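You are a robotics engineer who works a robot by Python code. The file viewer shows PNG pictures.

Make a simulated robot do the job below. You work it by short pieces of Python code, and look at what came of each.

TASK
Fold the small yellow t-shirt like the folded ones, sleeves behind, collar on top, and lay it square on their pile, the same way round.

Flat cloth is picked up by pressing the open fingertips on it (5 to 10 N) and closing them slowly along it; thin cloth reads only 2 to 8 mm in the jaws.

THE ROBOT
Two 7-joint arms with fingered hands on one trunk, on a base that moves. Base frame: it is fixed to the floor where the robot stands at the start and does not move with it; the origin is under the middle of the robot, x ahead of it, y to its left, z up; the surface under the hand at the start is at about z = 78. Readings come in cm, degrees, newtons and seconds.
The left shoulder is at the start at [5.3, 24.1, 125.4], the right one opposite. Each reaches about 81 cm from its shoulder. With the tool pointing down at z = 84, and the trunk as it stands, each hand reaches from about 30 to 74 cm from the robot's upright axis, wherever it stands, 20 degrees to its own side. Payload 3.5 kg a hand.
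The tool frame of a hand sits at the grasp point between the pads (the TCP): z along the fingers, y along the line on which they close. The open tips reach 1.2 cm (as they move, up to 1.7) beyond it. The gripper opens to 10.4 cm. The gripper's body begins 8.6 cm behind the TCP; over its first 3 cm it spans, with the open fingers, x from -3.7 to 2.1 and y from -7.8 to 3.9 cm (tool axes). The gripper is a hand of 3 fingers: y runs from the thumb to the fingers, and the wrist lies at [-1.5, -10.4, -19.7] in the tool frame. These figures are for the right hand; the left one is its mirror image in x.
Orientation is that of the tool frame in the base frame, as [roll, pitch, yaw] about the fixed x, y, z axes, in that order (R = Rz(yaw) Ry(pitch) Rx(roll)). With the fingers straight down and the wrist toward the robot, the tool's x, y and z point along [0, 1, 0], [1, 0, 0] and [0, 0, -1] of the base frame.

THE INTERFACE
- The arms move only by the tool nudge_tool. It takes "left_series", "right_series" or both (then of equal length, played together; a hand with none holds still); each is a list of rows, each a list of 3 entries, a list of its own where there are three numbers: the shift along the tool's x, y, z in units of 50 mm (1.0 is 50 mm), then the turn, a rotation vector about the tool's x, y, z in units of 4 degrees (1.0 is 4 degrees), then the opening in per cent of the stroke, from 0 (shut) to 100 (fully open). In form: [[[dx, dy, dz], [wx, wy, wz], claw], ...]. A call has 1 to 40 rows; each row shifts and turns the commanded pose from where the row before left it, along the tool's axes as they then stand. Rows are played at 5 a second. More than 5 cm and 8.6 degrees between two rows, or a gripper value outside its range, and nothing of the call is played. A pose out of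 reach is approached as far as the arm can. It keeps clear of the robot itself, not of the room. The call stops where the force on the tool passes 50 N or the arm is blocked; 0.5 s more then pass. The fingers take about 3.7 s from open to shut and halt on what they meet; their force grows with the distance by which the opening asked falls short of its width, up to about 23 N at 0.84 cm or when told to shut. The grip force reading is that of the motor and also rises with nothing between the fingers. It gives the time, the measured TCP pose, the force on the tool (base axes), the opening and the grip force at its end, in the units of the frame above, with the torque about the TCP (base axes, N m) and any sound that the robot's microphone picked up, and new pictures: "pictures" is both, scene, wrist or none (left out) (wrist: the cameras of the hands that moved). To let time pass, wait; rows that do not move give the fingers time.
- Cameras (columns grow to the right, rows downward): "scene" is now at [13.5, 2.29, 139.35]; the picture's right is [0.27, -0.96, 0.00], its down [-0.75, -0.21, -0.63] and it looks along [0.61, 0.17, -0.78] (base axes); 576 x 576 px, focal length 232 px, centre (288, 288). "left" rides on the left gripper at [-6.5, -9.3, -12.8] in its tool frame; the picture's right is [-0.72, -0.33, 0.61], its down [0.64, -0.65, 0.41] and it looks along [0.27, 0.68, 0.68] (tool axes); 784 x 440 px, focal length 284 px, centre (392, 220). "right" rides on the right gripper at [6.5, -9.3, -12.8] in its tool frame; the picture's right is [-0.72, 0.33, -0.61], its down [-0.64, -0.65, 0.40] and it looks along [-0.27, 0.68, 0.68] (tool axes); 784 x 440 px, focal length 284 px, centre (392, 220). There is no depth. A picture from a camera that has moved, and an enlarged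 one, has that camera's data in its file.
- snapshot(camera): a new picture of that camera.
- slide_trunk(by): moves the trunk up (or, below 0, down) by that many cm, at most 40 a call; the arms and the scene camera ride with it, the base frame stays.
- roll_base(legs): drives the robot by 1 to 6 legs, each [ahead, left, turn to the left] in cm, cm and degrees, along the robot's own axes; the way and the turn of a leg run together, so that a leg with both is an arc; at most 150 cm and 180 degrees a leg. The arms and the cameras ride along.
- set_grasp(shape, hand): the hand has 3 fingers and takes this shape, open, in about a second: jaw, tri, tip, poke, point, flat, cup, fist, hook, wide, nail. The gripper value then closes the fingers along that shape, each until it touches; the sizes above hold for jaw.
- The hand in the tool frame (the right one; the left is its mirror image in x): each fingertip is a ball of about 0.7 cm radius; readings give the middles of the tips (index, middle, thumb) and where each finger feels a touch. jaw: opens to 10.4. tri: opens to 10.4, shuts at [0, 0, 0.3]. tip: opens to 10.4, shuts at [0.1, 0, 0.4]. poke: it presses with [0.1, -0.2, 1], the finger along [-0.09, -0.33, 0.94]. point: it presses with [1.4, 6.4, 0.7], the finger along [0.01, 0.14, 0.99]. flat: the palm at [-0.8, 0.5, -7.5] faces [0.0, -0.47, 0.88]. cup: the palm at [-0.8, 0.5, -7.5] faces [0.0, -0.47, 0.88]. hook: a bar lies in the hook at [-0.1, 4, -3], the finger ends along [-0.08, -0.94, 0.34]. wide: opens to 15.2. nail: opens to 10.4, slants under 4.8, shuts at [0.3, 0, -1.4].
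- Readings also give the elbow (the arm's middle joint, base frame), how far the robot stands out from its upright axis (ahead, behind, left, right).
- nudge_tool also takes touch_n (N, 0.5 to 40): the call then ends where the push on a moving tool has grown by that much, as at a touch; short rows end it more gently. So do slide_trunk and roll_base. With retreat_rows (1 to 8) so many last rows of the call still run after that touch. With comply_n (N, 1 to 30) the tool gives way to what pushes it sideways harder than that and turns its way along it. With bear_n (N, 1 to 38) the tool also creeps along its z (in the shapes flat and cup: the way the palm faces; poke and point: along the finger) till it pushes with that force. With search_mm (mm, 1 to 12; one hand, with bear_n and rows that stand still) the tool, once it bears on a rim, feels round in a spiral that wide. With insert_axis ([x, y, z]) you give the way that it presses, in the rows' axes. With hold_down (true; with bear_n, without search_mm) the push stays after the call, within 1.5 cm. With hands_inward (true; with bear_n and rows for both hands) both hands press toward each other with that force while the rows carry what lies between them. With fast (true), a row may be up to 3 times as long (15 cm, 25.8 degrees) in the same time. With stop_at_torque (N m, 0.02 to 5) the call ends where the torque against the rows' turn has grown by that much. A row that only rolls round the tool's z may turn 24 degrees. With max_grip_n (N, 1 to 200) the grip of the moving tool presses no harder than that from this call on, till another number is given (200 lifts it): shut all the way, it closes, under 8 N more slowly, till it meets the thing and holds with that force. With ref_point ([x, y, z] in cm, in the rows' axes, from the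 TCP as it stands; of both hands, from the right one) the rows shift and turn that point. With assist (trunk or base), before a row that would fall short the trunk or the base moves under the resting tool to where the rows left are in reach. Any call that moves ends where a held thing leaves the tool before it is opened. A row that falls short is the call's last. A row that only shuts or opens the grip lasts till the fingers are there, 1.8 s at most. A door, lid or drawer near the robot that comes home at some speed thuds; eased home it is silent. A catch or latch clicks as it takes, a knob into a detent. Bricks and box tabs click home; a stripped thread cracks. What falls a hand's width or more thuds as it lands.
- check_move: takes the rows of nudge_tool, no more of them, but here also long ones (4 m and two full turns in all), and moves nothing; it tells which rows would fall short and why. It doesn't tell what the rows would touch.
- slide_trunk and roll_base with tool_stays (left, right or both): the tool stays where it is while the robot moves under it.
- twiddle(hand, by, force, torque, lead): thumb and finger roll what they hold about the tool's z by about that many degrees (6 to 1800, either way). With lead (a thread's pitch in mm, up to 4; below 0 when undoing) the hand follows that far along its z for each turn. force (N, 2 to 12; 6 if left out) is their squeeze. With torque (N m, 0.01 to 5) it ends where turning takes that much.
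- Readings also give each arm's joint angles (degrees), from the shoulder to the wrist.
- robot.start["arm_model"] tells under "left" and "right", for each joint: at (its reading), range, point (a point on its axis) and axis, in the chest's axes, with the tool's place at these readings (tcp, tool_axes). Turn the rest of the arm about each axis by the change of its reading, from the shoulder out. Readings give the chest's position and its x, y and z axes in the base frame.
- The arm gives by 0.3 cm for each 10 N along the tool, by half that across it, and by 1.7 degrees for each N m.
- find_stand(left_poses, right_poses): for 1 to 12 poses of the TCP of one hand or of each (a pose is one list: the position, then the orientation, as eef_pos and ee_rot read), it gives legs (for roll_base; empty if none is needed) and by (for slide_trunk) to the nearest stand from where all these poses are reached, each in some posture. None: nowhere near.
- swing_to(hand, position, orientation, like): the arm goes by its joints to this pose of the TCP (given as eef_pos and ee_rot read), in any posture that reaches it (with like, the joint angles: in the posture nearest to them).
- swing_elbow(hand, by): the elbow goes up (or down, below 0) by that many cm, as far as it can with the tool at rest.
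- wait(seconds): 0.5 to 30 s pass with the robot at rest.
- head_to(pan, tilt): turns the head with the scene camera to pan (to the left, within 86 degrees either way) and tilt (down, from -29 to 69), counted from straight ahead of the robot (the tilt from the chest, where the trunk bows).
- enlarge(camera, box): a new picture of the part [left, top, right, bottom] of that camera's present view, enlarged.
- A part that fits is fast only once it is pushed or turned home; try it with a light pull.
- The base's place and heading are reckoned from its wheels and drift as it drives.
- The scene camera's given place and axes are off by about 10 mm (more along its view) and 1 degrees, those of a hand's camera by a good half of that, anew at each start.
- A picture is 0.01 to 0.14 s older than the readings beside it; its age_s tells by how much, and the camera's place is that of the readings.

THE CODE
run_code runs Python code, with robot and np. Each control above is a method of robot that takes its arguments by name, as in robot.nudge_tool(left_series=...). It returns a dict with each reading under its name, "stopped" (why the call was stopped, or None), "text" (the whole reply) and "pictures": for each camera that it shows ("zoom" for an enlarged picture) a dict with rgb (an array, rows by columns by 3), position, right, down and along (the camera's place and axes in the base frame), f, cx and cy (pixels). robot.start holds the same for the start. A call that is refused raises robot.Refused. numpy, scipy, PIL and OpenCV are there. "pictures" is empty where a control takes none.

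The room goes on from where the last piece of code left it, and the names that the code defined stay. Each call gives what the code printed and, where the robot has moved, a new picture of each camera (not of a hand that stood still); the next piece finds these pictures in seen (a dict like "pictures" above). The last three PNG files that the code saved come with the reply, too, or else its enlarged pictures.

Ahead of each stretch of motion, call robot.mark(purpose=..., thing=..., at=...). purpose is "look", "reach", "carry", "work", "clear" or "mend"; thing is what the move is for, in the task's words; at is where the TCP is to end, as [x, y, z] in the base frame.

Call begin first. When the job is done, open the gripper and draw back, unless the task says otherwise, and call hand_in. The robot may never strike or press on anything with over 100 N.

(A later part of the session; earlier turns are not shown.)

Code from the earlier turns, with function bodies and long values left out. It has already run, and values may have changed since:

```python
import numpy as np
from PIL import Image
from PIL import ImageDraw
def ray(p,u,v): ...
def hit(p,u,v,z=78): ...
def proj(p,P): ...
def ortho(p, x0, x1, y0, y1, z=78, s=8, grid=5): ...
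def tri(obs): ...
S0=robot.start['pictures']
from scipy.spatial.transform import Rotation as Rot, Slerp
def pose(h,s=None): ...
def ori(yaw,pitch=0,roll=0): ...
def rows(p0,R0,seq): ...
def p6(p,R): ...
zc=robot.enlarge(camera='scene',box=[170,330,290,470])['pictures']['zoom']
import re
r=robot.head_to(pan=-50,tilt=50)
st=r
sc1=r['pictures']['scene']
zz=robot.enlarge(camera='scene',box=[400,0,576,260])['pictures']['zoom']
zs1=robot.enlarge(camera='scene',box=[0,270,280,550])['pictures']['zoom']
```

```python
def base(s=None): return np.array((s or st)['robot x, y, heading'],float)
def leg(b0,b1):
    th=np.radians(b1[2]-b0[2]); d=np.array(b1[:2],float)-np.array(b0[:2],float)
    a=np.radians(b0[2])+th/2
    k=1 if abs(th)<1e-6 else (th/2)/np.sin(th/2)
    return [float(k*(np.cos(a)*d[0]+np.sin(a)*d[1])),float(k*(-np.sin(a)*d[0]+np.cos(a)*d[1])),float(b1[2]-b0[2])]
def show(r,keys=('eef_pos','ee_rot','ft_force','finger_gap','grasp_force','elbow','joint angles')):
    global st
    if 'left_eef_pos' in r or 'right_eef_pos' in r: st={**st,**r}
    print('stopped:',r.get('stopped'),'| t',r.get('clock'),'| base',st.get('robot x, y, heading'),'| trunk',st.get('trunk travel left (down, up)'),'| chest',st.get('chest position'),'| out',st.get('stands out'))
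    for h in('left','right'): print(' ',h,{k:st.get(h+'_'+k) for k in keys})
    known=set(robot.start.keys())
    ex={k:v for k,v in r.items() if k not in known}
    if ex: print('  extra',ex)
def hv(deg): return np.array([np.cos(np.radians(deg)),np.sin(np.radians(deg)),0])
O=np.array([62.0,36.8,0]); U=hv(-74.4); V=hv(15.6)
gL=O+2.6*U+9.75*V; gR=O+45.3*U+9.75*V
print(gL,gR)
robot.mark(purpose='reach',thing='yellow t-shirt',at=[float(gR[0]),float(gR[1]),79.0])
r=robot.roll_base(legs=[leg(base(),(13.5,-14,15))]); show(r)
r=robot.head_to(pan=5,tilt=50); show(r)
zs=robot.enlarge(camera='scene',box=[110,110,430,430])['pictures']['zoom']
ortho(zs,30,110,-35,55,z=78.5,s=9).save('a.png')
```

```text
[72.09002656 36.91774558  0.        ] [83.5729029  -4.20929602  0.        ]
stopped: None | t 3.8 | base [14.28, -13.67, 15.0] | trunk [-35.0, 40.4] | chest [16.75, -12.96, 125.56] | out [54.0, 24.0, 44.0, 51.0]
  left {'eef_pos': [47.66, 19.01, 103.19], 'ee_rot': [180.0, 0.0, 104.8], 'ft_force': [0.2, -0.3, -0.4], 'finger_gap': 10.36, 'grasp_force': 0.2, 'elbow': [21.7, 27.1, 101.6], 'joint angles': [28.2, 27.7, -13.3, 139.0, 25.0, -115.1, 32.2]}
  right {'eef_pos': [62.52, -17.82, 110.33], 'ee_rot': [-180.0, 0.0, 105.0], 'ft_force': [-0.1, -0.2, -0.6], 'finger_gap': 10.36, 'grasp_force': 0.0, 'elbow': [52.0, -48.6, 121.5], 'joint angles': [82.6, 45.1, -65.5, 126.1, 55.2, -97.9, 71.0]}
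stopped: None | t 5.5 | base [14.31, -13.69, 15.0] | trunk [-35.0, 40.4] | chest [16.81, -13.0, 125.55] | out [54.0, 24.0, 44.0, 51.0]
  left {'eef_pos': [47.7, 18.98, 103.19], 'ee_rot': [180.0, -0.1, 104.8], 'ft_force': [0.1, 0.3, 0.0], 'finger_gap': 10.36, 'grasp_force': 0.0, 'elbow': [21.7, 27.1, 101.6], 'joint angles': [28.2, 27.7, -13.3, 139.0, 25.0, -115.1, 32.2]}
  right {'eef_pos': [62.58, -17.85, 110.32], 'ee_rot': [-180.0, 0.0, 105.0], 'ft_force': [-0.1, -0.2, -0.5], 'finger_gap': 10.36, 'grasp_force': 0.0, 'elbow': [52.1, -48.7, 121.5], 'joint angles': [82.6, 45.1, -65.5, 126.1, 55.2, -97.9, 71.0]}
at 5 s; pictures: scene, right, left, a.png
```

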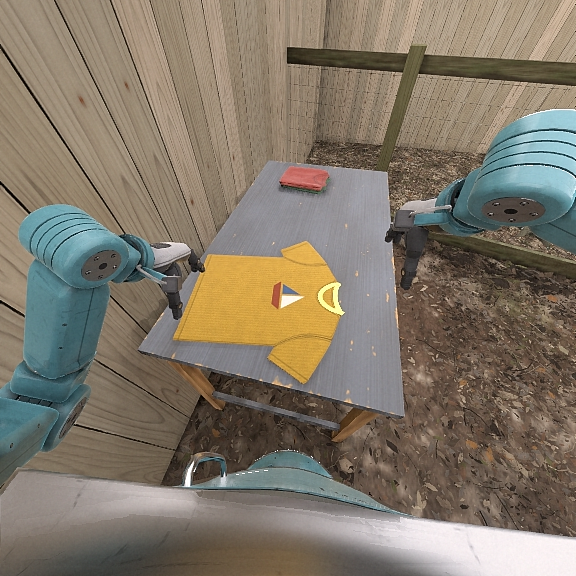

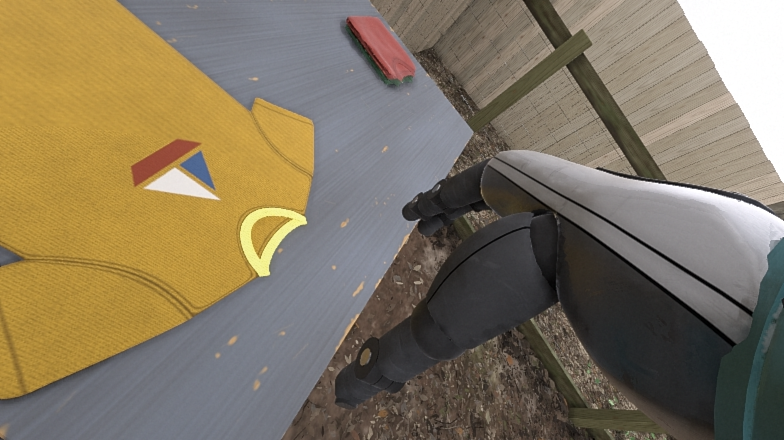

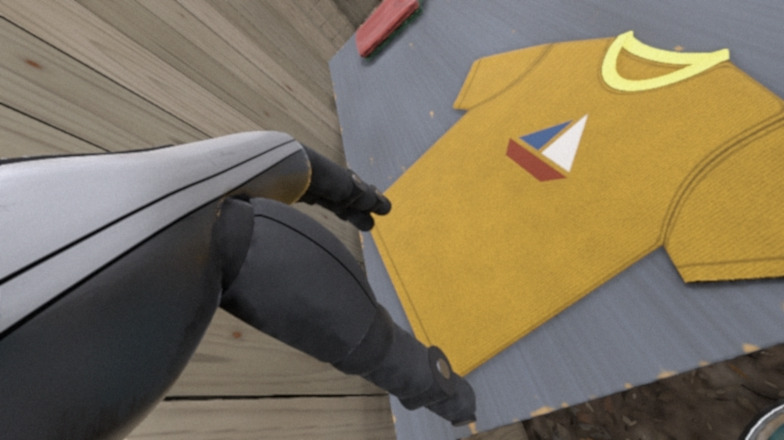

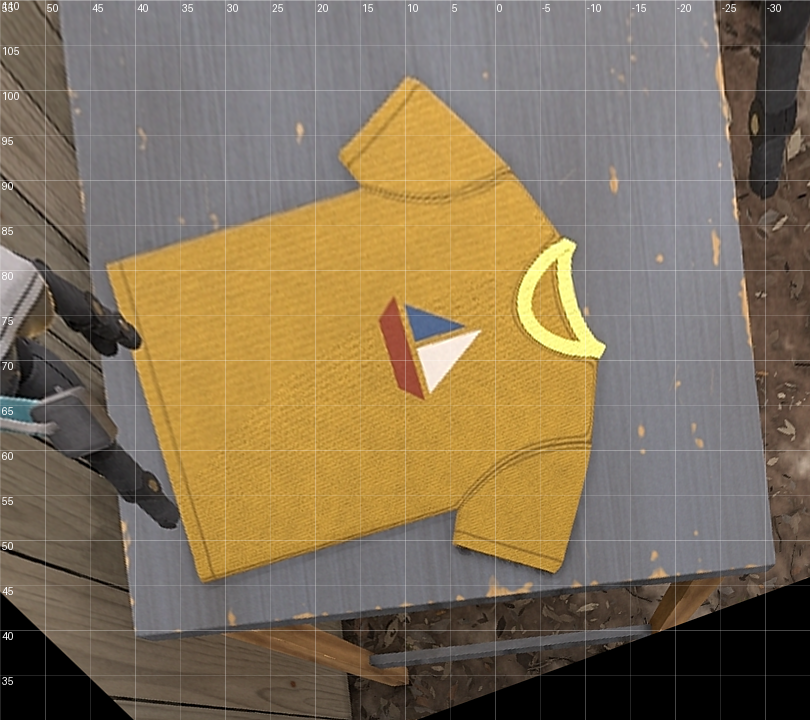

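```python
from scipy.interpolate import CubicSpline, PchipInterpolator
def ease(n):
    t=np.arange(1,n+1)/n; return 0.35*t+0.65*(3*t**2-2*t**3)
def path(p0,R0,g0,way,n,ts=None,e=True):
    """way: list of (p,R,g); returns n samples"""
    P=np.array([p0]+[w[0] for w in way],float); Rs=Rot.concatenate([R0]+[w[1] for w in way]); G=[g0]+[w[2] for w in way]
    if ts is None:
        d=np.r_[0,np.cumsum(np.linalg.norm(np.diff(P,axis=0),axis=1)+1e-3)]; ts=d/d[-1]
    s=ease(n) if e else np.arange(1,n+1)/n
    s=np.clip(s,0,1)
    Pi=PchipInterpolator(ts,P)(s); Ri=Slerp(ts,Rs)(s); Gi=np.interp(s,ts,G)
    return [(Pi[i],Ri[i],Gi[i]) for i in range(n)]
grip={'left':100.,'right':100.}
def plan(n,ts=None,e=True,**ways):
    return {h+'_series':rows(*pose(h),path(*pose(h),grip[h],w,n,ts,e)) for h,w in ways.items()}
def go(pl,**kw):
    r=robot.nudge_tool(**pl,**kw)
    for k,v in pl.items(): grip[k.split('_')[0]]=v[-1][2]
    show(r); return r
def chk(pl): print(robot.check_move(**pl)['text'])
def at(p,z): return np.array([p[0],p[1],z],float)
R1=ori(15.6)
pl=plan(12,left=[(at(gL,102),R1,48)],right=[(at(gR,102),R1,48)])
c=robot.check_move(**pl); print(c['text'])
if 'fall short' not in c['text']:
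    r=go(pl)
    r=robot.slide_trunk(by=-13); show(r); print(r['left_fingertips'],r['right_fingertips'],r['chest axes'])
    pL=robot.snapshot(camera='left')['pictures']['left']; pR=robot.snapshot(camera='right')['pictures']['right']
    ortho(pL,45,95,5,55,z=78.5,s=14).save('a.png'); ortho(pR,60,110,-25,25,z=78.5,s=14).save('b.png')
```

```text
every row is in reach
left fingertips at the last pose, as now bent (base frame): [[77.8, 37.9, 101.7], [77.5, 39.6, 101.6], [66.4, 35.4, 101.8]]
right fingertips at the last pose, as now bent (base frame): [[89.0, -2.0, 101.7], [89.5, -3.6, 101.6], [77.9, -5.8, 101.8]]
stopped: None | t 8.3 | base [14.31, -13.69, 15.0] | trunk [-35.0, 40.4] | chest [16.78, -13.02, 125.62] | out [77.0, 24.0, 42.0, 32.0]
  left {'eef_pos': [72.11, 36.94, 102.02], 'ee_rot': [179.9, 0.0, 105.6], 'ft_force': [-0.2, -0.5, 0.1], 'finger_gap': 4.93, 'grasp_force': 0.0, 'elbow': [35.5, 27.6, 115.3], 'joint angles': [69.1, 22.2, -22.4, 49.1, 30.4, -71.1, 1.8]}
  right {'eef_pos': [83.54, -4.18, 102.06], 'ee_rot': [179.9, 0.0, 105.6], 'ft_force': [-0.2, 0.0, -0.2], 'finger_gap': 5.04, 'grasp_force': 0.2, 'elbow': [53.9, -28.0, 120.8], 'joint angles': [84.6, 5.1, -71.0, 42.5, 47.4, -63.8, 38.7]}
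  extra {"left joints allow a turn about the tool's z of": [20.0, -60.0], "right joints allow a turn about the tool's z of": [30.0, -30.0]}
stopped: None | t 10.5 | base [14.3, -13.69, 15.0] | trunk [-22.0, 53.4] | chest [20.62, -11.98, 112.52] | out [77.0, 24.0, 42.0, 32.0]
  left {'eef_pos': [72.07, 36.91, 89.1], 'ee_rot': [179.8, 0.0, 105.7], 'ft_force': [0.3, -0.3, -0.1], 'finger_gap': 4.93, 'grasp_force': 0.1, 'elbow': [36.7, 29.0, 97.8], 'joint angles': [65.1, 23.5, -13.5, 68.4, 25.8, -81.3, 3.6]}
  right {'eef_pos': [83.49, -4.17, 89.12], 'ee_rot': [179.9, -0.1, 105.5], 'ft_force': [-0.3, -0.3, -0.4], 'finger_gap': 4.97, 'grasp_force': 0.1, 'elbow': [55.8, -28.1, 100.2], 'joint angles': [74.5, 4.8, -41.2, 63.9, 20.6, -81.4, 33.6]}
[[-0.62, 3.19, 0.41], [1.13, 3.19, 0.4], [0.02, -3.25, 0.25]] [[0.63, 3.22, 0.42], [-1.04, 3.21, 0.43], [-0.03, -3.35, 0.33]] [[0.9463, 0.2532, -0.2012], [-0.2585, 0.966, 0.0], [0.1943, 0.052, 0.9796]]
at 11 s; pictures: scene, right, left, a.png, b.png
```

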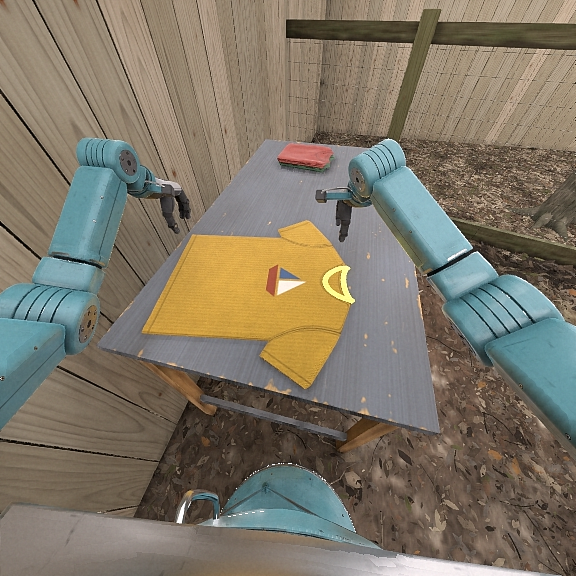

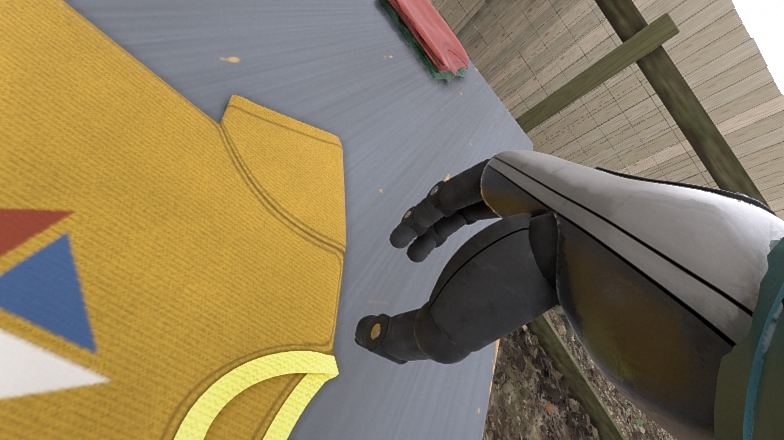

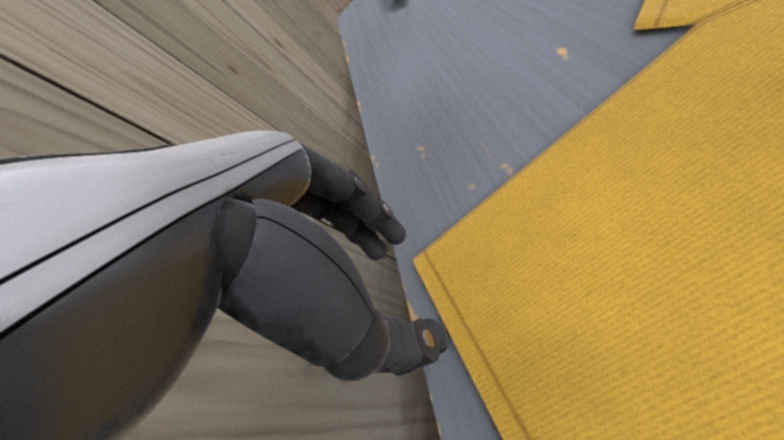

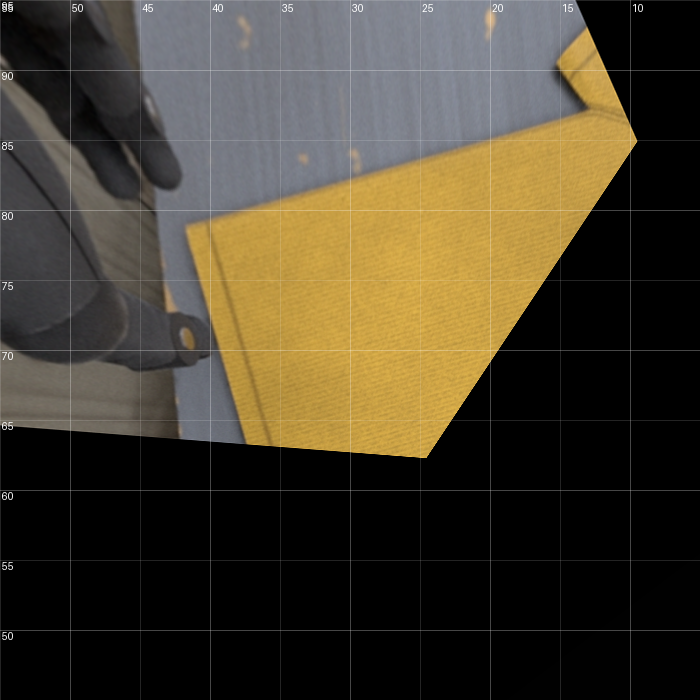

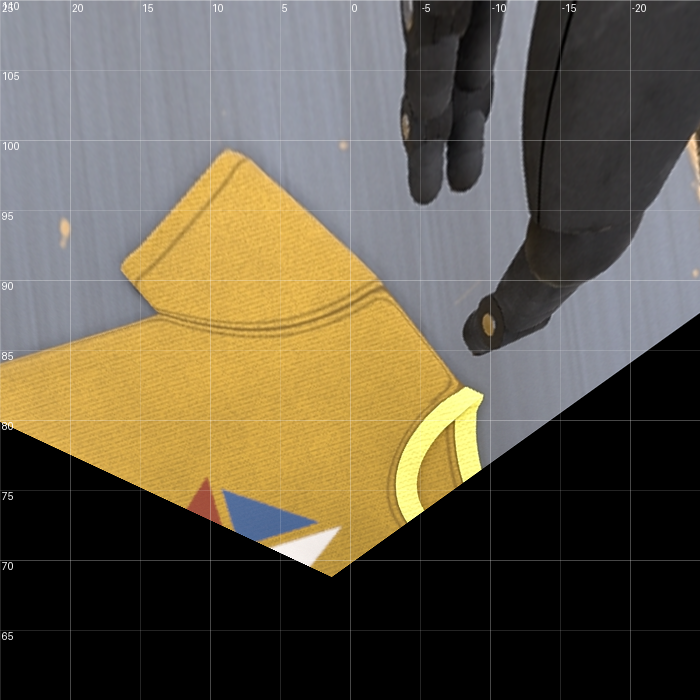

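```python
def tips(h,s=None):
    p,R=pose(h,s); return p+R.apply(np.array((s or st)[h+'_fingertips']))
def overlay(p,pts,rad=None,col=(255,0,0),im=None):
    im=im or Image.fromarray(p['rgb']); d=ImageDraw.Draw(im)
    uv,a=proj(p,np.array(pts,float))
    for (u,v),aa in zip(uv,a):
        r=3 if rad is None else p['f']*rad/aa
        d.ellipse([u-r,v-r,u+r,v+r],outline=col)
    return im
zl=robot.enlarge(camera='left',box=[290,190,590,400])['pictures']['zoom']
zr=robot.enlarge(camera='right',box=[170,190,480,400])['pictures']['zoom']
for p,h,f in((zl,'left','a.png'),(zr,'right','b.png')):
    t=tips(h); im=overlay(p,t,0.7); t2=t.copy(); t2[:,2]=78.5; overlay(p,t2,0.7,(0,0,255),im).save(f)
```

```text
at 11 s; pictures: a.png, b.png
```

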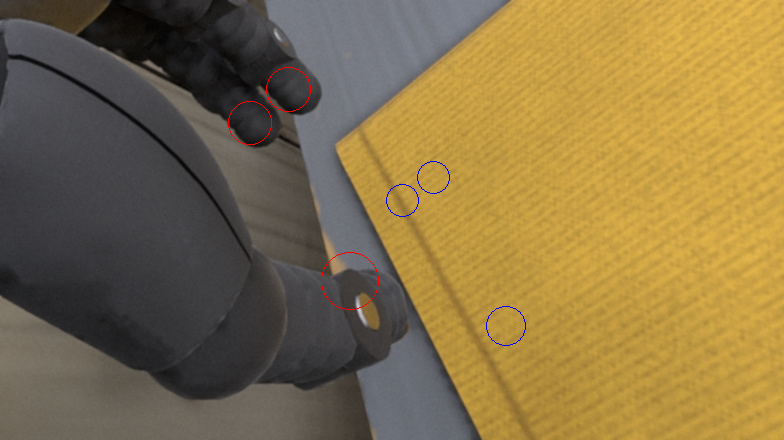

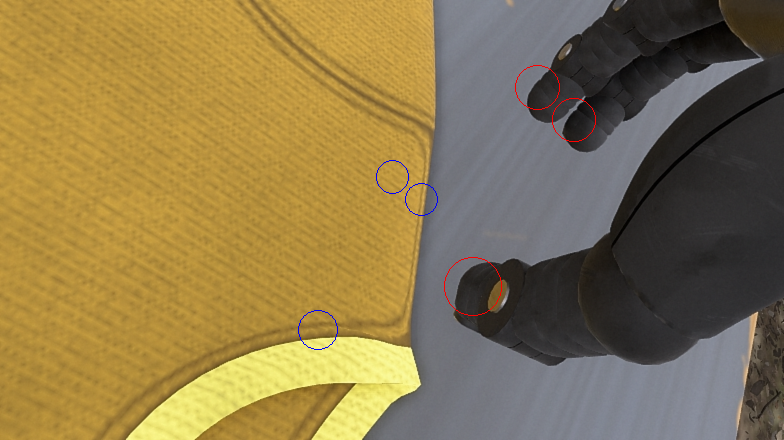

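```python
gL=O+2.7*U+9.25*V; gR=O+44.1*U+9.85*V
pl=plan(6,left=[(at(gL,81.6),R1,48)],right=[(at(gR,81.6),R1,48)])
r=go(pl)
def still(n,g): return [[[0,0,0],[0,0,0],float(g)] for _ in range(n)]
r=go(dict(left_series=still(10,48),right_series=still(10,48)),bear_n=7); print(r['text'])
```

```text
stopped: None | t 12.2 | base [14.31, -13.69, 15.0] | trunk [-22.0, 53.4] | chest [20.64, -11.98, 112.51] | out [77.0, 24.0, 42.0, 31.0]
  left {'eef_pos': [71.62, 36.69, 81.49], 'ee_rot': [-179.6, 0.0, 105.6], 'ft_force': [-0.1, -0.5, 0.0], 'finger_gap': 4.93, 'grasp_force': 0.1, 'elbow': [35.0, 28.1, 94.8], 'joint angles': [58.1, 22.6, -13.5, 65.4, 25.0, -72.1, 2.8]}
  right {'eef_pos': [83.42, -3.06, 81.48], 'ee_rot': [179.9, 0.0, 105.5], 'ft_force': [0.3, 0.0, -0.4], 'finger_gap': 4.97, 'grasp_force': 0.0, 'elbow': [54.3, -27.1, 97.7], 'joint angles': [69.2, 2.4, -43.2, 56.7, 16.7, -71.0, 35.0]}
  extra {"left joints allow a turn about the tool's z of": [40.0, -80.0], "right joints allow a turn about the tool's z of": [40.0, -50.0]}
stopped: None | t 14.6 | base [14.31, -13.69, 15.0] | trunk [-22.0, 53.4] | chest [20.51, -12.04, 112.53] | out [77.0, 24.0, 41.0, 31.0]
  left {'eef_pos': [71.66, 36.72, 79.37], 'ee_rot': [179.8, 0.1, 105.6], 'ft_force': [-0.2, -0.5, 6.4], 'finger_gap': 4.97, 'grasp_force': 0.1, 'elbow': [34.8, 27.7, 94.2], 'joint angles': [56.7, 22.0, -13.5, 63.1, 24.7, -68.2, 2.2]}
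  right {'eef_pos': [83.38, -3.09, 79.3], 'ee_rot': [179.8, -0.2, 105.5], 'ft_force': [-0.5, -0.8, 7.9], 'finger_gap': 5.0, 'grasp_force': 0.0, 'elbow': [53.8, -26.9, 97.0], 'joint angles': [67.8, 1.8, -43.5, 53.9, 15.8, -67.3, 35.1]}
  extra {'left_mean force': [0.0, -0.3, 1.59], 'right_mean force': [0.02, -0.08, 1.95], "left joints allow a turn about the tool's z of": [40.0, -70.0], "right joints allow a turn about the tool's z of": [40.0, -50.0]}
clock: 14.6
left_eef_pos: [71.66, 36.72, 79.37]
left_ee_rot: [179.8, 0.1, 105.6]
left_ft_force: [-0.2, -0.5, 6.4]
left_mean force: [0.0, -0.3, 1.59]
left_torque: [0.05, -0.11, 0.01]
left_finger_gap: 4.97
left_grasp_force: 0.1
left_shape: jaw
left_fingertips: [[-0.62, 3.19, 0.41], [1.13, 3.19, 0.4], [0.02, -3.25, 0.25]]
left_joint angles: [56.7, 22.0, -13.5, 63.1, 24.7, -68.2, 2.2]
left_elbow: [34.8, 27.7, 94.2]
right_eef_pos: [83.38, -3.09, 79.3]
right_ee_rot: [179.8, -0.2, 105.5]
right_ft_force: [-0.5, -0.8, 7.9]
right_mean force: [0.02, -0.08, 1.95]
right_torque: [-0.03, 0.08, -0.02]
right_finger_gap: 5.0
right_grasp_force: 0.0
right_shape: jaw
right_fingertips: [[0.63, 3.22, 0.42], [-1.04, 3.21, 0.43], [-0.03, -3.35, 0.33]]
right_joint angles: [67.8, 1.8, -43.5, 53.9, 15.8, -67.3, 35.1]
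right_elbow: [53.8, -26.9, 97.0]
left joints allow a turn about the tool's z of: [40.0, -70.0]
right joints allow a turn about the tool's z of: [40.0, -50.0]
trunk travel left (down, up): [-22.0, 53.4]
robot x, y, heading: [14.31, -13.69, 15.0]
stands out: [77.0, 24.0, 41.0, 31.0]
chest position: [20.51, -12.04, 112.53]
chest axes: [[0.9465, 0.2533, -0.2], [-0.2584, 0.966, 0.0002], [0.1932, 0.0514, 0.9798]]
head pan, tilt: [5.0, 49.9]
at 15 s; pictures: scene, right, left
```

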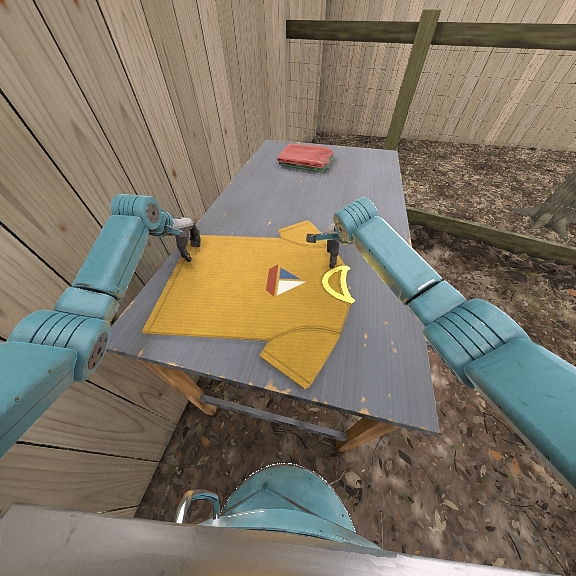

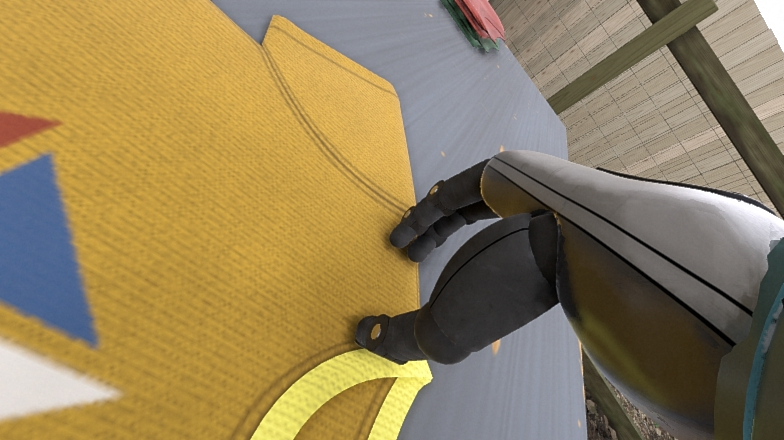

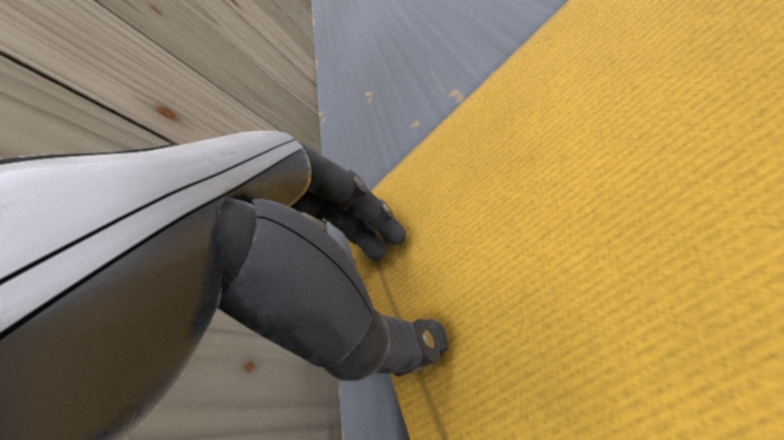

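```python
def closing(g0,step=4):
    gs=list(np.arange(g0-step,13,-step))+[0,0,0]
    return [[[0,0,0],[0,0,0],float(g)] for g in gs]
r=go(dict(left_series=closing(48),right_series=closing(48)),bear_n=7); print(r['left_fingertips'],r['right_fingertips'])
Image.fromarray(robot.enlarge(camera='left',box=[280,170,560,380])['pictures']['zoom']['rgb']).save('a.png')
Image.fromarray(robot.enlarge(camera='right',box=[230,170,510,380])['pictures']['zoom']['rgb']).save('b.png')
```

```text
stopped: None | t 20.0 | base [14.31, -13.69, 15.0] | trunk [-22.0, 53.4] | chest [20.51, -12.02, 112.52] | out [75.0, 24.0, 41.0, 31.0]
  left {'eef_pos': [71.64, 36.77, 79.46], 'ee_rot': [-180.0, 0.0, 105.7], 'ft_force': [-1.0, 0.6, 7.3], 'finger_gap': 0.0, 'grasp_force': 22.8, 'elbow': [34.8, 27.8, 94.2], 'joint angles': [56.9, 22.0, -13.5, 63.0, 24.7, -68.5, 2.2]}
  right {'eef_pos': [83.42, -3.01, 79.4], 'ee_rot': [179.6, -0.2, 105.5], 'ft_force': [0.4, -0.9, 6.9], 'finger_gap': 0.0, 'grasp_force': 22.8, 'elbow': [53.8, -26.9, 97.0], 'joint angles': [67.8, 1.7, -43.4, 54.0, 15.7, -67.3, 35.2]}
  extra {'left_mean force': [0.45, 0.04, 7.11], 'right_mean force': [0.71, -0.09, 7.0], "left joints allow a turn about the tool's z of": [40.0, -70.0], "right joints allow a turn about the tool's z of": [40.0, -50.0]}
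[[-0.63, 0.62, 0.49], [0.94, 0.59, 0.43], [-0.12, -0.84, 0.31]] [[0.72, 0.74, 0.47], [-1.03, 0.68, 0.51], [0.02, -0.94, 0.45]]
at 20 s; pictures: scene, right, left, a.png, b.png
```

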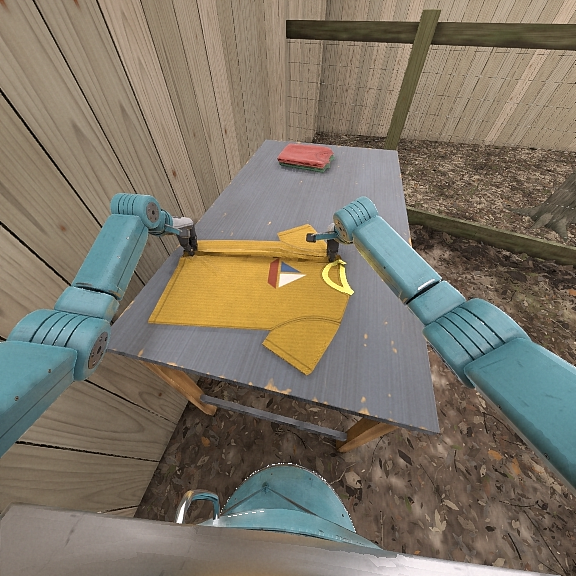

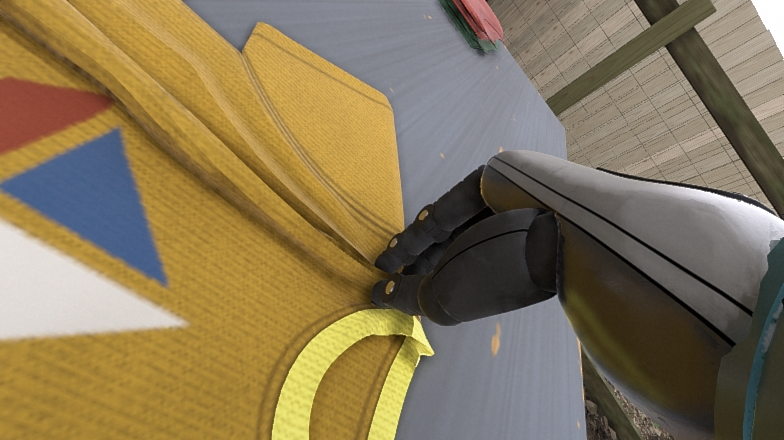

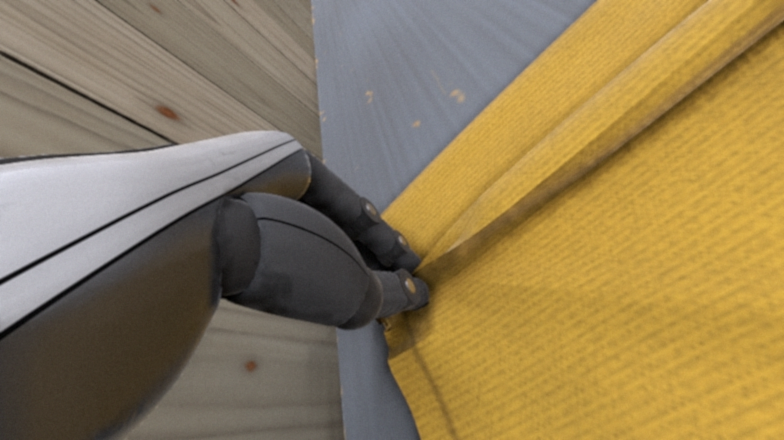

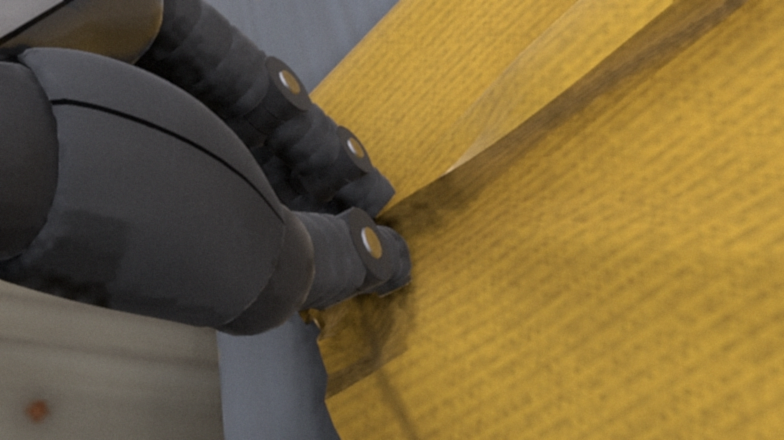

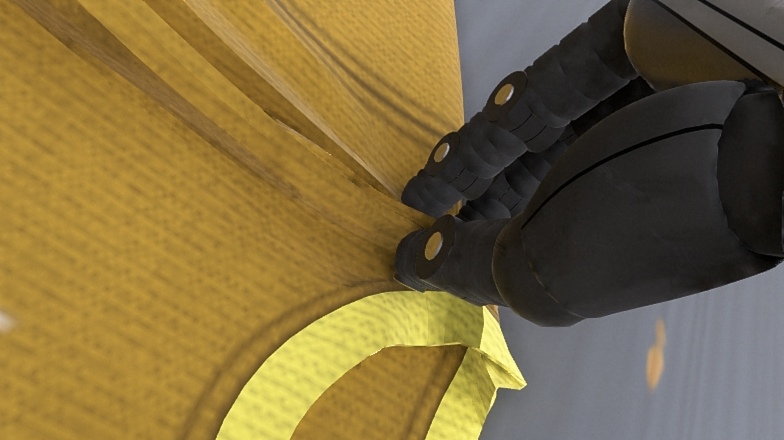

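```python
robot.mark(purpose='work',thing='yellow t-shirt: lift by the far fold line',at=[float(gR[0]),float(gR[1]),90.0])
pl=plan(9,left=[(at(gL-1.5*V,90),R1,0)],right=[(at(gR-1.5*V,90),R1,0)])
r=go(pl)
Image.fromarray(robot.enlarge(camera='scene',box=[130,180,390,400])['pictures']['zoom']['rgb']).save('a.png')
```

```text
stopped: None | t 22.2 | base [14.31, -13.69, 15.0] | trunk [-22.0, 53.4] | chest [20.64, -11.96, 112.5] | out [73.0, 24.0, 43.0, 32.0]
  left {'eef_pos': [70.23, 36.28, 89.55], 'ee_rot': [-179.7, 0.1, 105.7], 'ft_force': [0.0, -0.8, -0.6], 'finger_gap': 0.0, 'grasp_force': 23.4, 'elbow': [35.5, 29.4, 96.7], 'joint angles': [62.2, 24.8, -12.3, 75.4, 26.4, -85.5, 5.3]}
  right {'eef_pos': [81.9, -3.44, 89.51], 'ee_rot': [-179.7, 0.4, 105.9], 'ft_force': [0.2, 0.3, -1.0], 'finger_gap': 0.0, 'grasp_force': 23.2, 'elbow': [55.4, -27.7, 99.6], 'joint angles': [73.1, 3.7, -40.2, 67.6, 18.7, -85.0, 33.9]}
  extra {"left joints allow a turn about the tool's z of": [60.0, -90.0], "right joints allow a turn about the tool's z of": [50.0, -70.0]}
at 22 s; pictures: scene, right, left, a.png
```

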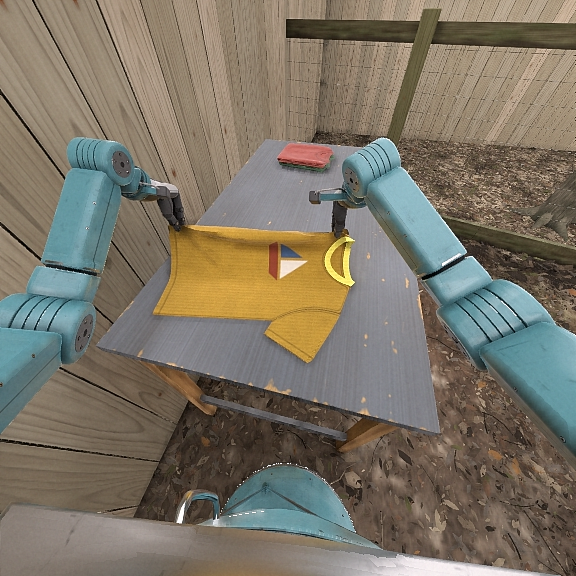

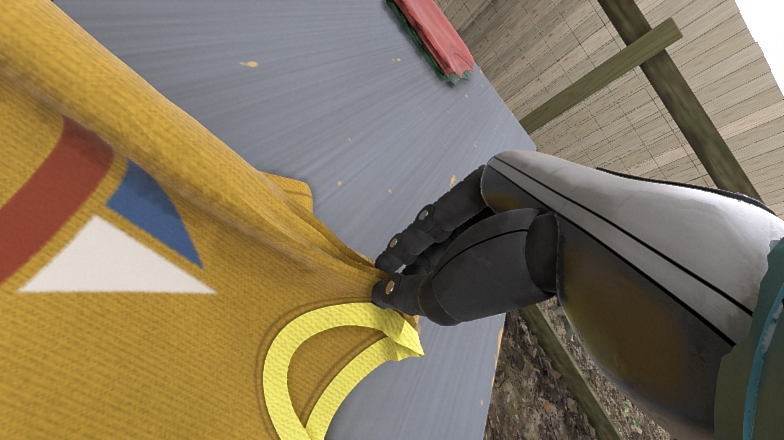

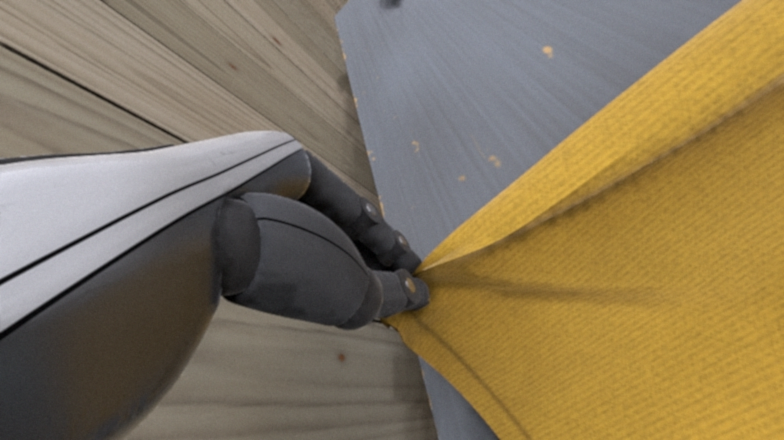

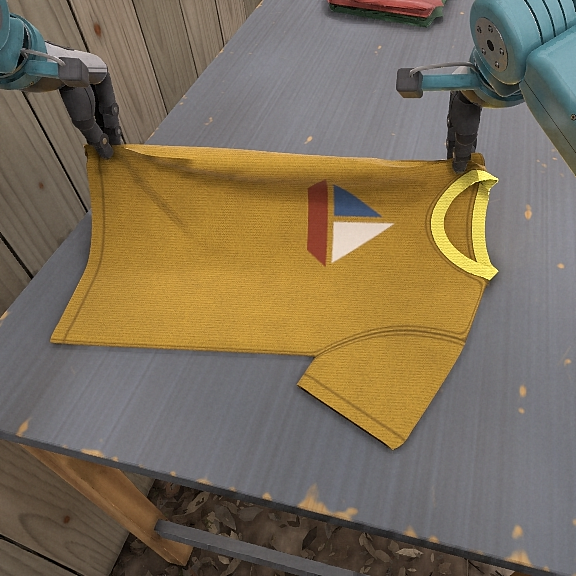

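```python
def rb(f,l,z,b=None):
    b=base() if b is None else b
    return np.array([b[0],b[1],z])+f*hv(b[2])+l*hv(b[2]+90)
def torb(p,b=None):
    b=base() if b is None else b
    d=np.array([p[0]-b[0],p[1]-b[1],0]); return np.array([d@hv(b[2]),d@hv(b[2]+90),p[2]])
W1=np.linalg.norm(gL-gR); print(W1, torb(pose('left')[0]),torb(pose('right')[0]))
h0=base()[2]
def both(f,l,z,pitch,g=0,w=None,yaw=0):
    w=W1 if w is None else w
    h=base()[2]+yaw; c=rb(f,l,z)
    return (c+w/2*hv(h+90),ori(h,pitch),g),(c-w/2*hv(h+90),ori(h,pitch),g)
ws=[both(65,10,103,12),both(63,0,118,30)]
pl=plan(18,left=[w[0] for w in ws],right=[w[1] for w in ws])
c=robot.check_move(**pl); print(c['text'])
if 'fall short' not in c['text']:
    robot.mark(purpose='carry',thing='yellow t-shirt',at=[float(x) for x in ws[-1][1][0]])
    r=go(pl)
```

```text
41.404347597806684 [66.94775989 33.79415254 89.55      ] [67.93982181 -7.59283954 89.51      ]
every row is in reach
left fingertips at the last pose, as now bent (base frame): [[70.6, 22.2, 117.8], [70.1, 23.6, 117.9], [69.1, 22.3, 117.1]]
right fingertips at the last pose, as now bent (base frame): [[81.3, -16.5, 117.9], [81.8, -18.3, 117.9], [80.1, -17.5, 117.2]]
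stopped: None | t 26.6 | base [14.31, -13.69, 15.0] | trunk [-22.0, 53.4] | chest [20.65, -11.97, 112.53] | out [67.0, 24.0, 38.0, 45.0]
  left {'eef_pos': [69.7, 22.56, 117.96], 'ee_rot': [150.1, -0.1, 104.9], 'ft_force': [-0.1, -0.2, -1.2], 'finger_gap': 0.0, 'grasp_force': 23.2, 'elbow': [41.7, 26.4, 104.5], 'joint angles': [81.2, 16.3, -17.9, 105.6, 16.8, -102.6, 21.5]}
  right {'eef_pos': [80.71, -17.41, 117.92], 'ee_rot': [150.3, -0.2, 105.1], 'ft_force': [-0.1, -0.1, -0.4], 'finger_gap': 0.0, 'grasp_force': 22.7, 'elbow': [58.2, -40.6, 107.9], 'joint angles': [87.7, 28.9, -32.1, 104.7, 29.7, -96.1, 35.3]}
  extra {"left joints allow a turn about the tool's z of": [130.0, -80.0], "right joints allow a turn about the tool's z of": [40.0, -130.0]}
at 27 s; pictures: scene, right, left
```

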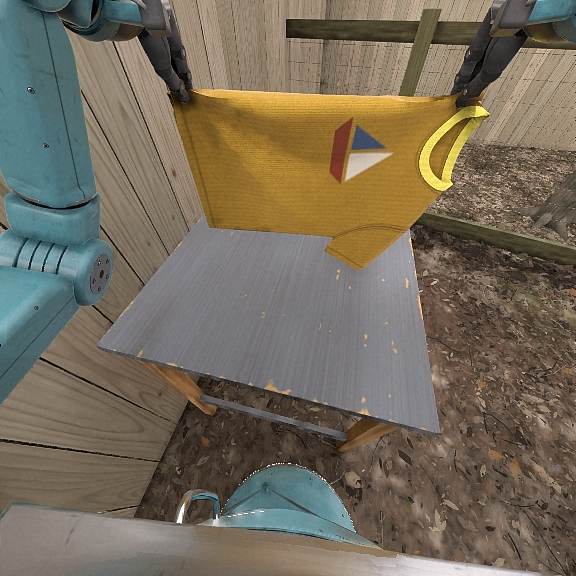

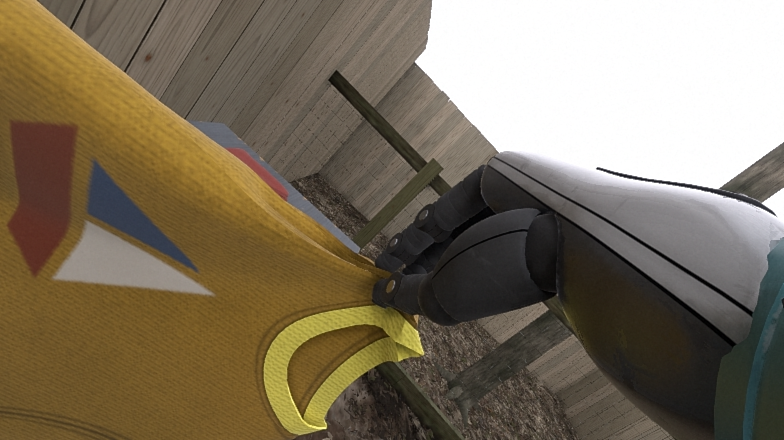

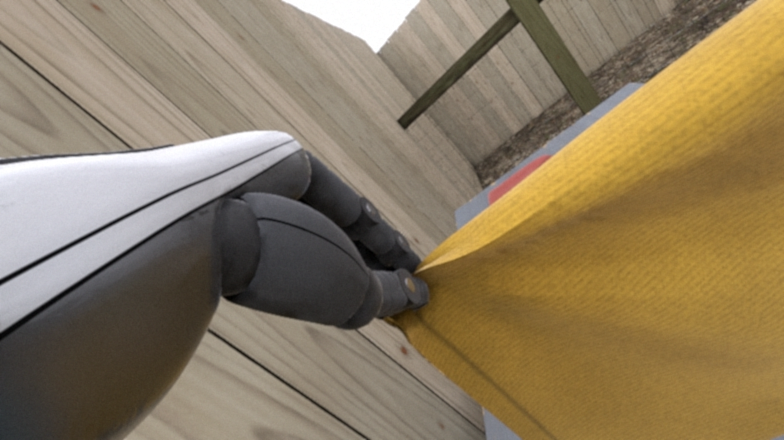

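```python
C=np.array([46.3,-31.5,0]); TA=hv(6); TD=hv(96)
def tb(a,d,z=0): return C+a*TA+d*TD+np.array([0,0,z])
B2=np.r_[tb(54,-27)[:2],101]; print(B2)
bs=[base(),(19,-50,45),(52,-64,75),B2]
robot.mark(purpose='carry',thing='yellow t-shirt',at=[float(x) for x in rb(63,-20.7,118,B2)])
r=robot.roll_base(legs=[leg(bs[i],bs[i+1]) for i in range(3)]); show(r)
```

```text
[102.82645086 -52.70755416 101.        ]
stopped: None | t 34.0 | base [101.47, -51.52, 104.0] | trunk [-21.9, 53.5] | chest [99.56, -44.6, 112.53] | out [67.0, 24.0, 38.0, 45.0]
  left {'eef_pos': [66.13, 5.21, 117.95], 'ee_rot': [150.1, -0.1, -166.4], 'ft_force': [0.2, 0.1, -1.2], 'finger_gap': 0.0, 'grasp_force': 23.2, 'elbow': [61.6, -22.7, 104.5], 'joint angles': [81.2, 16.3, -17.9, 105.6, 16.8, -102.5, 21.5]}
  right {'eef_pos': [106.32, 15.3, 117.94], 'ee_rot': [150.3, -0.2, -166.2], 'ft_force': [0.2, -0.2, -0.5], 'finger_gap': 0.0, 'grasp_force': 23.2, 'elbow': [128.9, -7.7, 108.0], 'joint angles': [87.7, 28.9, -32.1, 104.8, 29.7, -96.1, 35.3]}
at 34 s; pictures: scene, right, left
```

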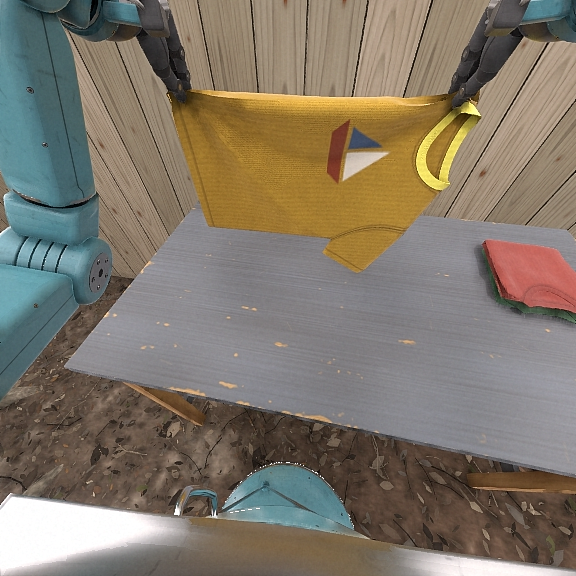

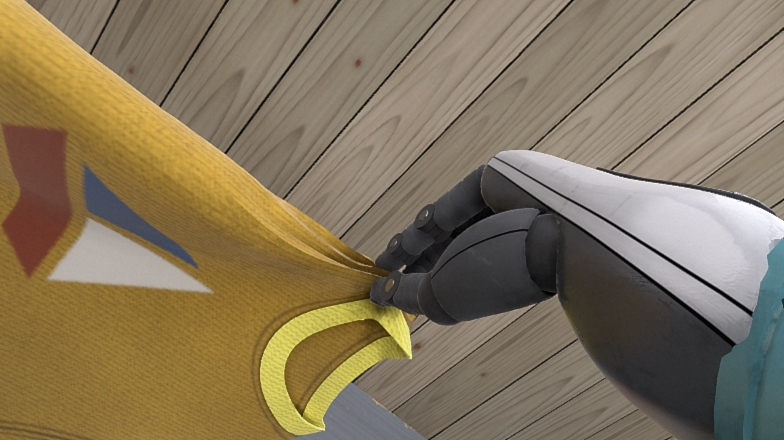

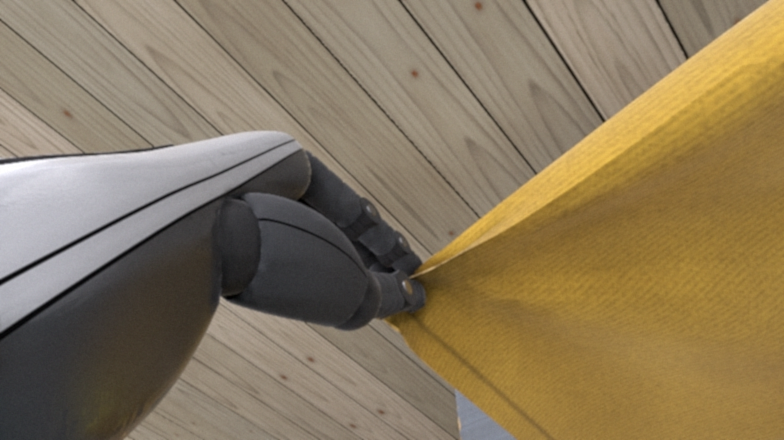

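```python
print(st['left_fingertips'],st['right_fingertips'],base())
def rframe(p,b=None):
    """picture with its camera in robot-aligned coordinates (f,l,z)"""
    b=base() if b is None else b
    Rz=Rot.from_euler('z',-b[2],degrees=True); q=dict(p)
    q['position']=Rz.apply(np.array(p['position'])-np.array([b[0],b[1],0]))
    for k in('right','down','along'): q[k]=Rz.apply(p[k])
    return q
sc=robot.snapshot(camera='scene')['pictures']['scene']; print(rframe(sc)['position'])
ortho(rframe(sc),15,105,-75,70,z=78.2,s=6).save('a.png')
zp2=robot.enlarge(camera='scene',box=[466,225,576,335])['pictures']['zoom']; Image.fromarray(zp2['rgb']).save('b.png')
q=rframe(sc)
for n,(u,v) in dict(hem=(209,227),armpit=(331,238),sleevetip=(360,271)).items():
    o,d=ray(q,u,v); print(n,(o+d*(63-o[0])/d[0]).round(1))
```

```text
[[-0.54, 0.46, 0.54], [0.83, 0.65, 0.47], [0.07, -0.8, 0.38]] [[0.72, 0.74, 0.47], [-1.09, 0.62, 0.35], [0.24, -0.92, 0.43]] [101.47 -51.52 104.  ]
[ 18.91238115   0.87053965 126.19      ]
hem [63.  23.  93.9]
armpit [63.  -5.5 92.6]
sleevetip [ 63.  -14.5  82.4]
at 36 s; pictures: a.png, b.png
```

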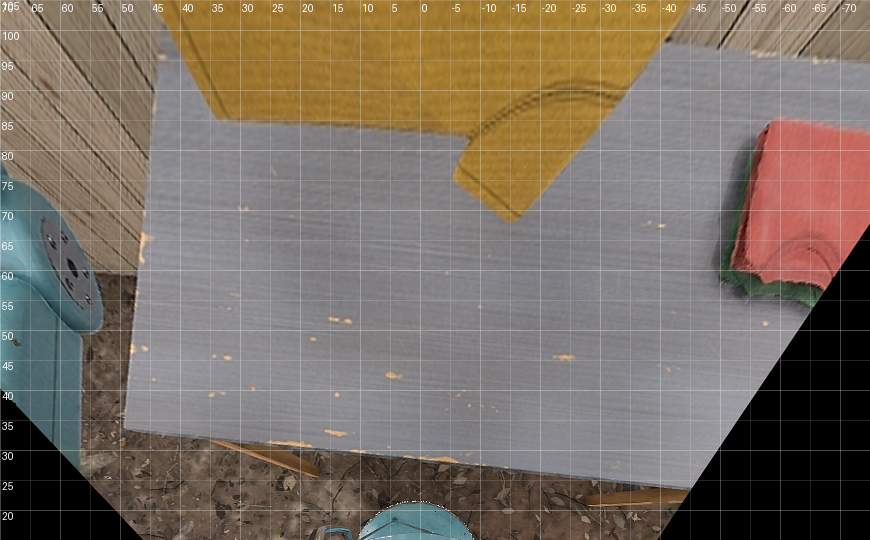

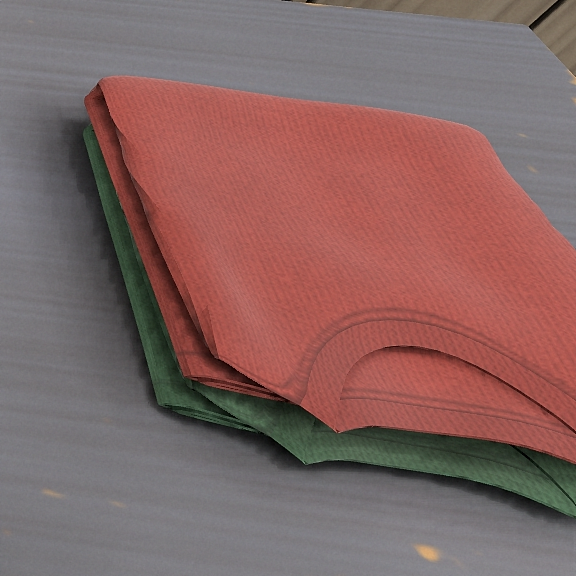

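```python
def both_path(pts,n,e=True,g=0):
    ws=[both(*p,g=g) for p in pts]
    return plan(n,e=e,left=[w[0] for w in ws],right=[w[1] for w in ws])
def seq2(parts):
    """parts: list of (n, {hand: way}) played one after the other"""
    out={}; cur={h:(*pose(h),grip[h]) for h in parts[0][1]}; seqs={h:[] for h in cur}
    for part in parts:
        n,ways=part[:2]; ts=part[2] if len(part)>2 else None
        for h,w in ways.items():
            s=path(*cur[h],w,n,ts); seqs[h]+=s; cur[h]=s[-1]
    return {h+'_series':rows(*pose(h),seqs[h]) for h in seqs}
def bw(pts,g=0):
    ws=[both(*p,g=g) for p in pts]; return dict(left=[w[0] for w in ws],right=[w[1] for w in ws])
pl=seq2([(11,bw([(77.5,0,115.3,42)])),
         (29,bw([(72,0,111,38),(65,0,106,33),(56,0,98.5,28),(47,0,89.8,25),(41,0,83.3,23),(38,0,81.0,22)]))])
c=robot.check_move(**pl); print(c['text'])
if 'fall short' not in c['text']:
    robot.mark(purpose='work',thing='yellow t-shirt: lay it face down, first side folded',at=[float(x) for x in rb(38,-20.7,81)])
    r=go(pl)
    sc=robot.enlarge(camera='scene',box=[110,150,470,510])['pictures']['zoom']
    ortho(rframe(sc),20,90,-45,45,z=78.5,s=9).save('a.png')
```

```text
left hand would fall short: row 30, 31, 32, 33, 34, 35, 36, 37, 38, 39, 40 (row 30: joint 4 at its end (1 is at the shoulder); short by 0.9 cm and 0.0 degrees; the last pose is in reach with the trunk moved by 5.0 cm; with assist the robot looks for a place from which the rows are in reach)
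right hand would fall short: row 30, 31, 32, 33, 34, 35, 36, 37, 38, 39, 40 (row 30: joint 4 at its end (1 is at the shoulder); short by 0.5 cm and 0.0 degrees; the last pose is in reach with the trunk moved by 5.0 cm; with assist the robot looks for a place from which the rows are in reach)
left fingertips at the last pose, as now bent (base frame): [[72.6, -18.9, 80.7], [71.1, -19.2, 80.8], [72.2, -20.3, 80.3]]
right fingertips at the last pose, as now bent (base frame): [[111.5, -9.0, 80.8], [113.2, -8.7, 80.9], [112.3, -10.4, 80.3]]
at 36 s; pictures: scene
```

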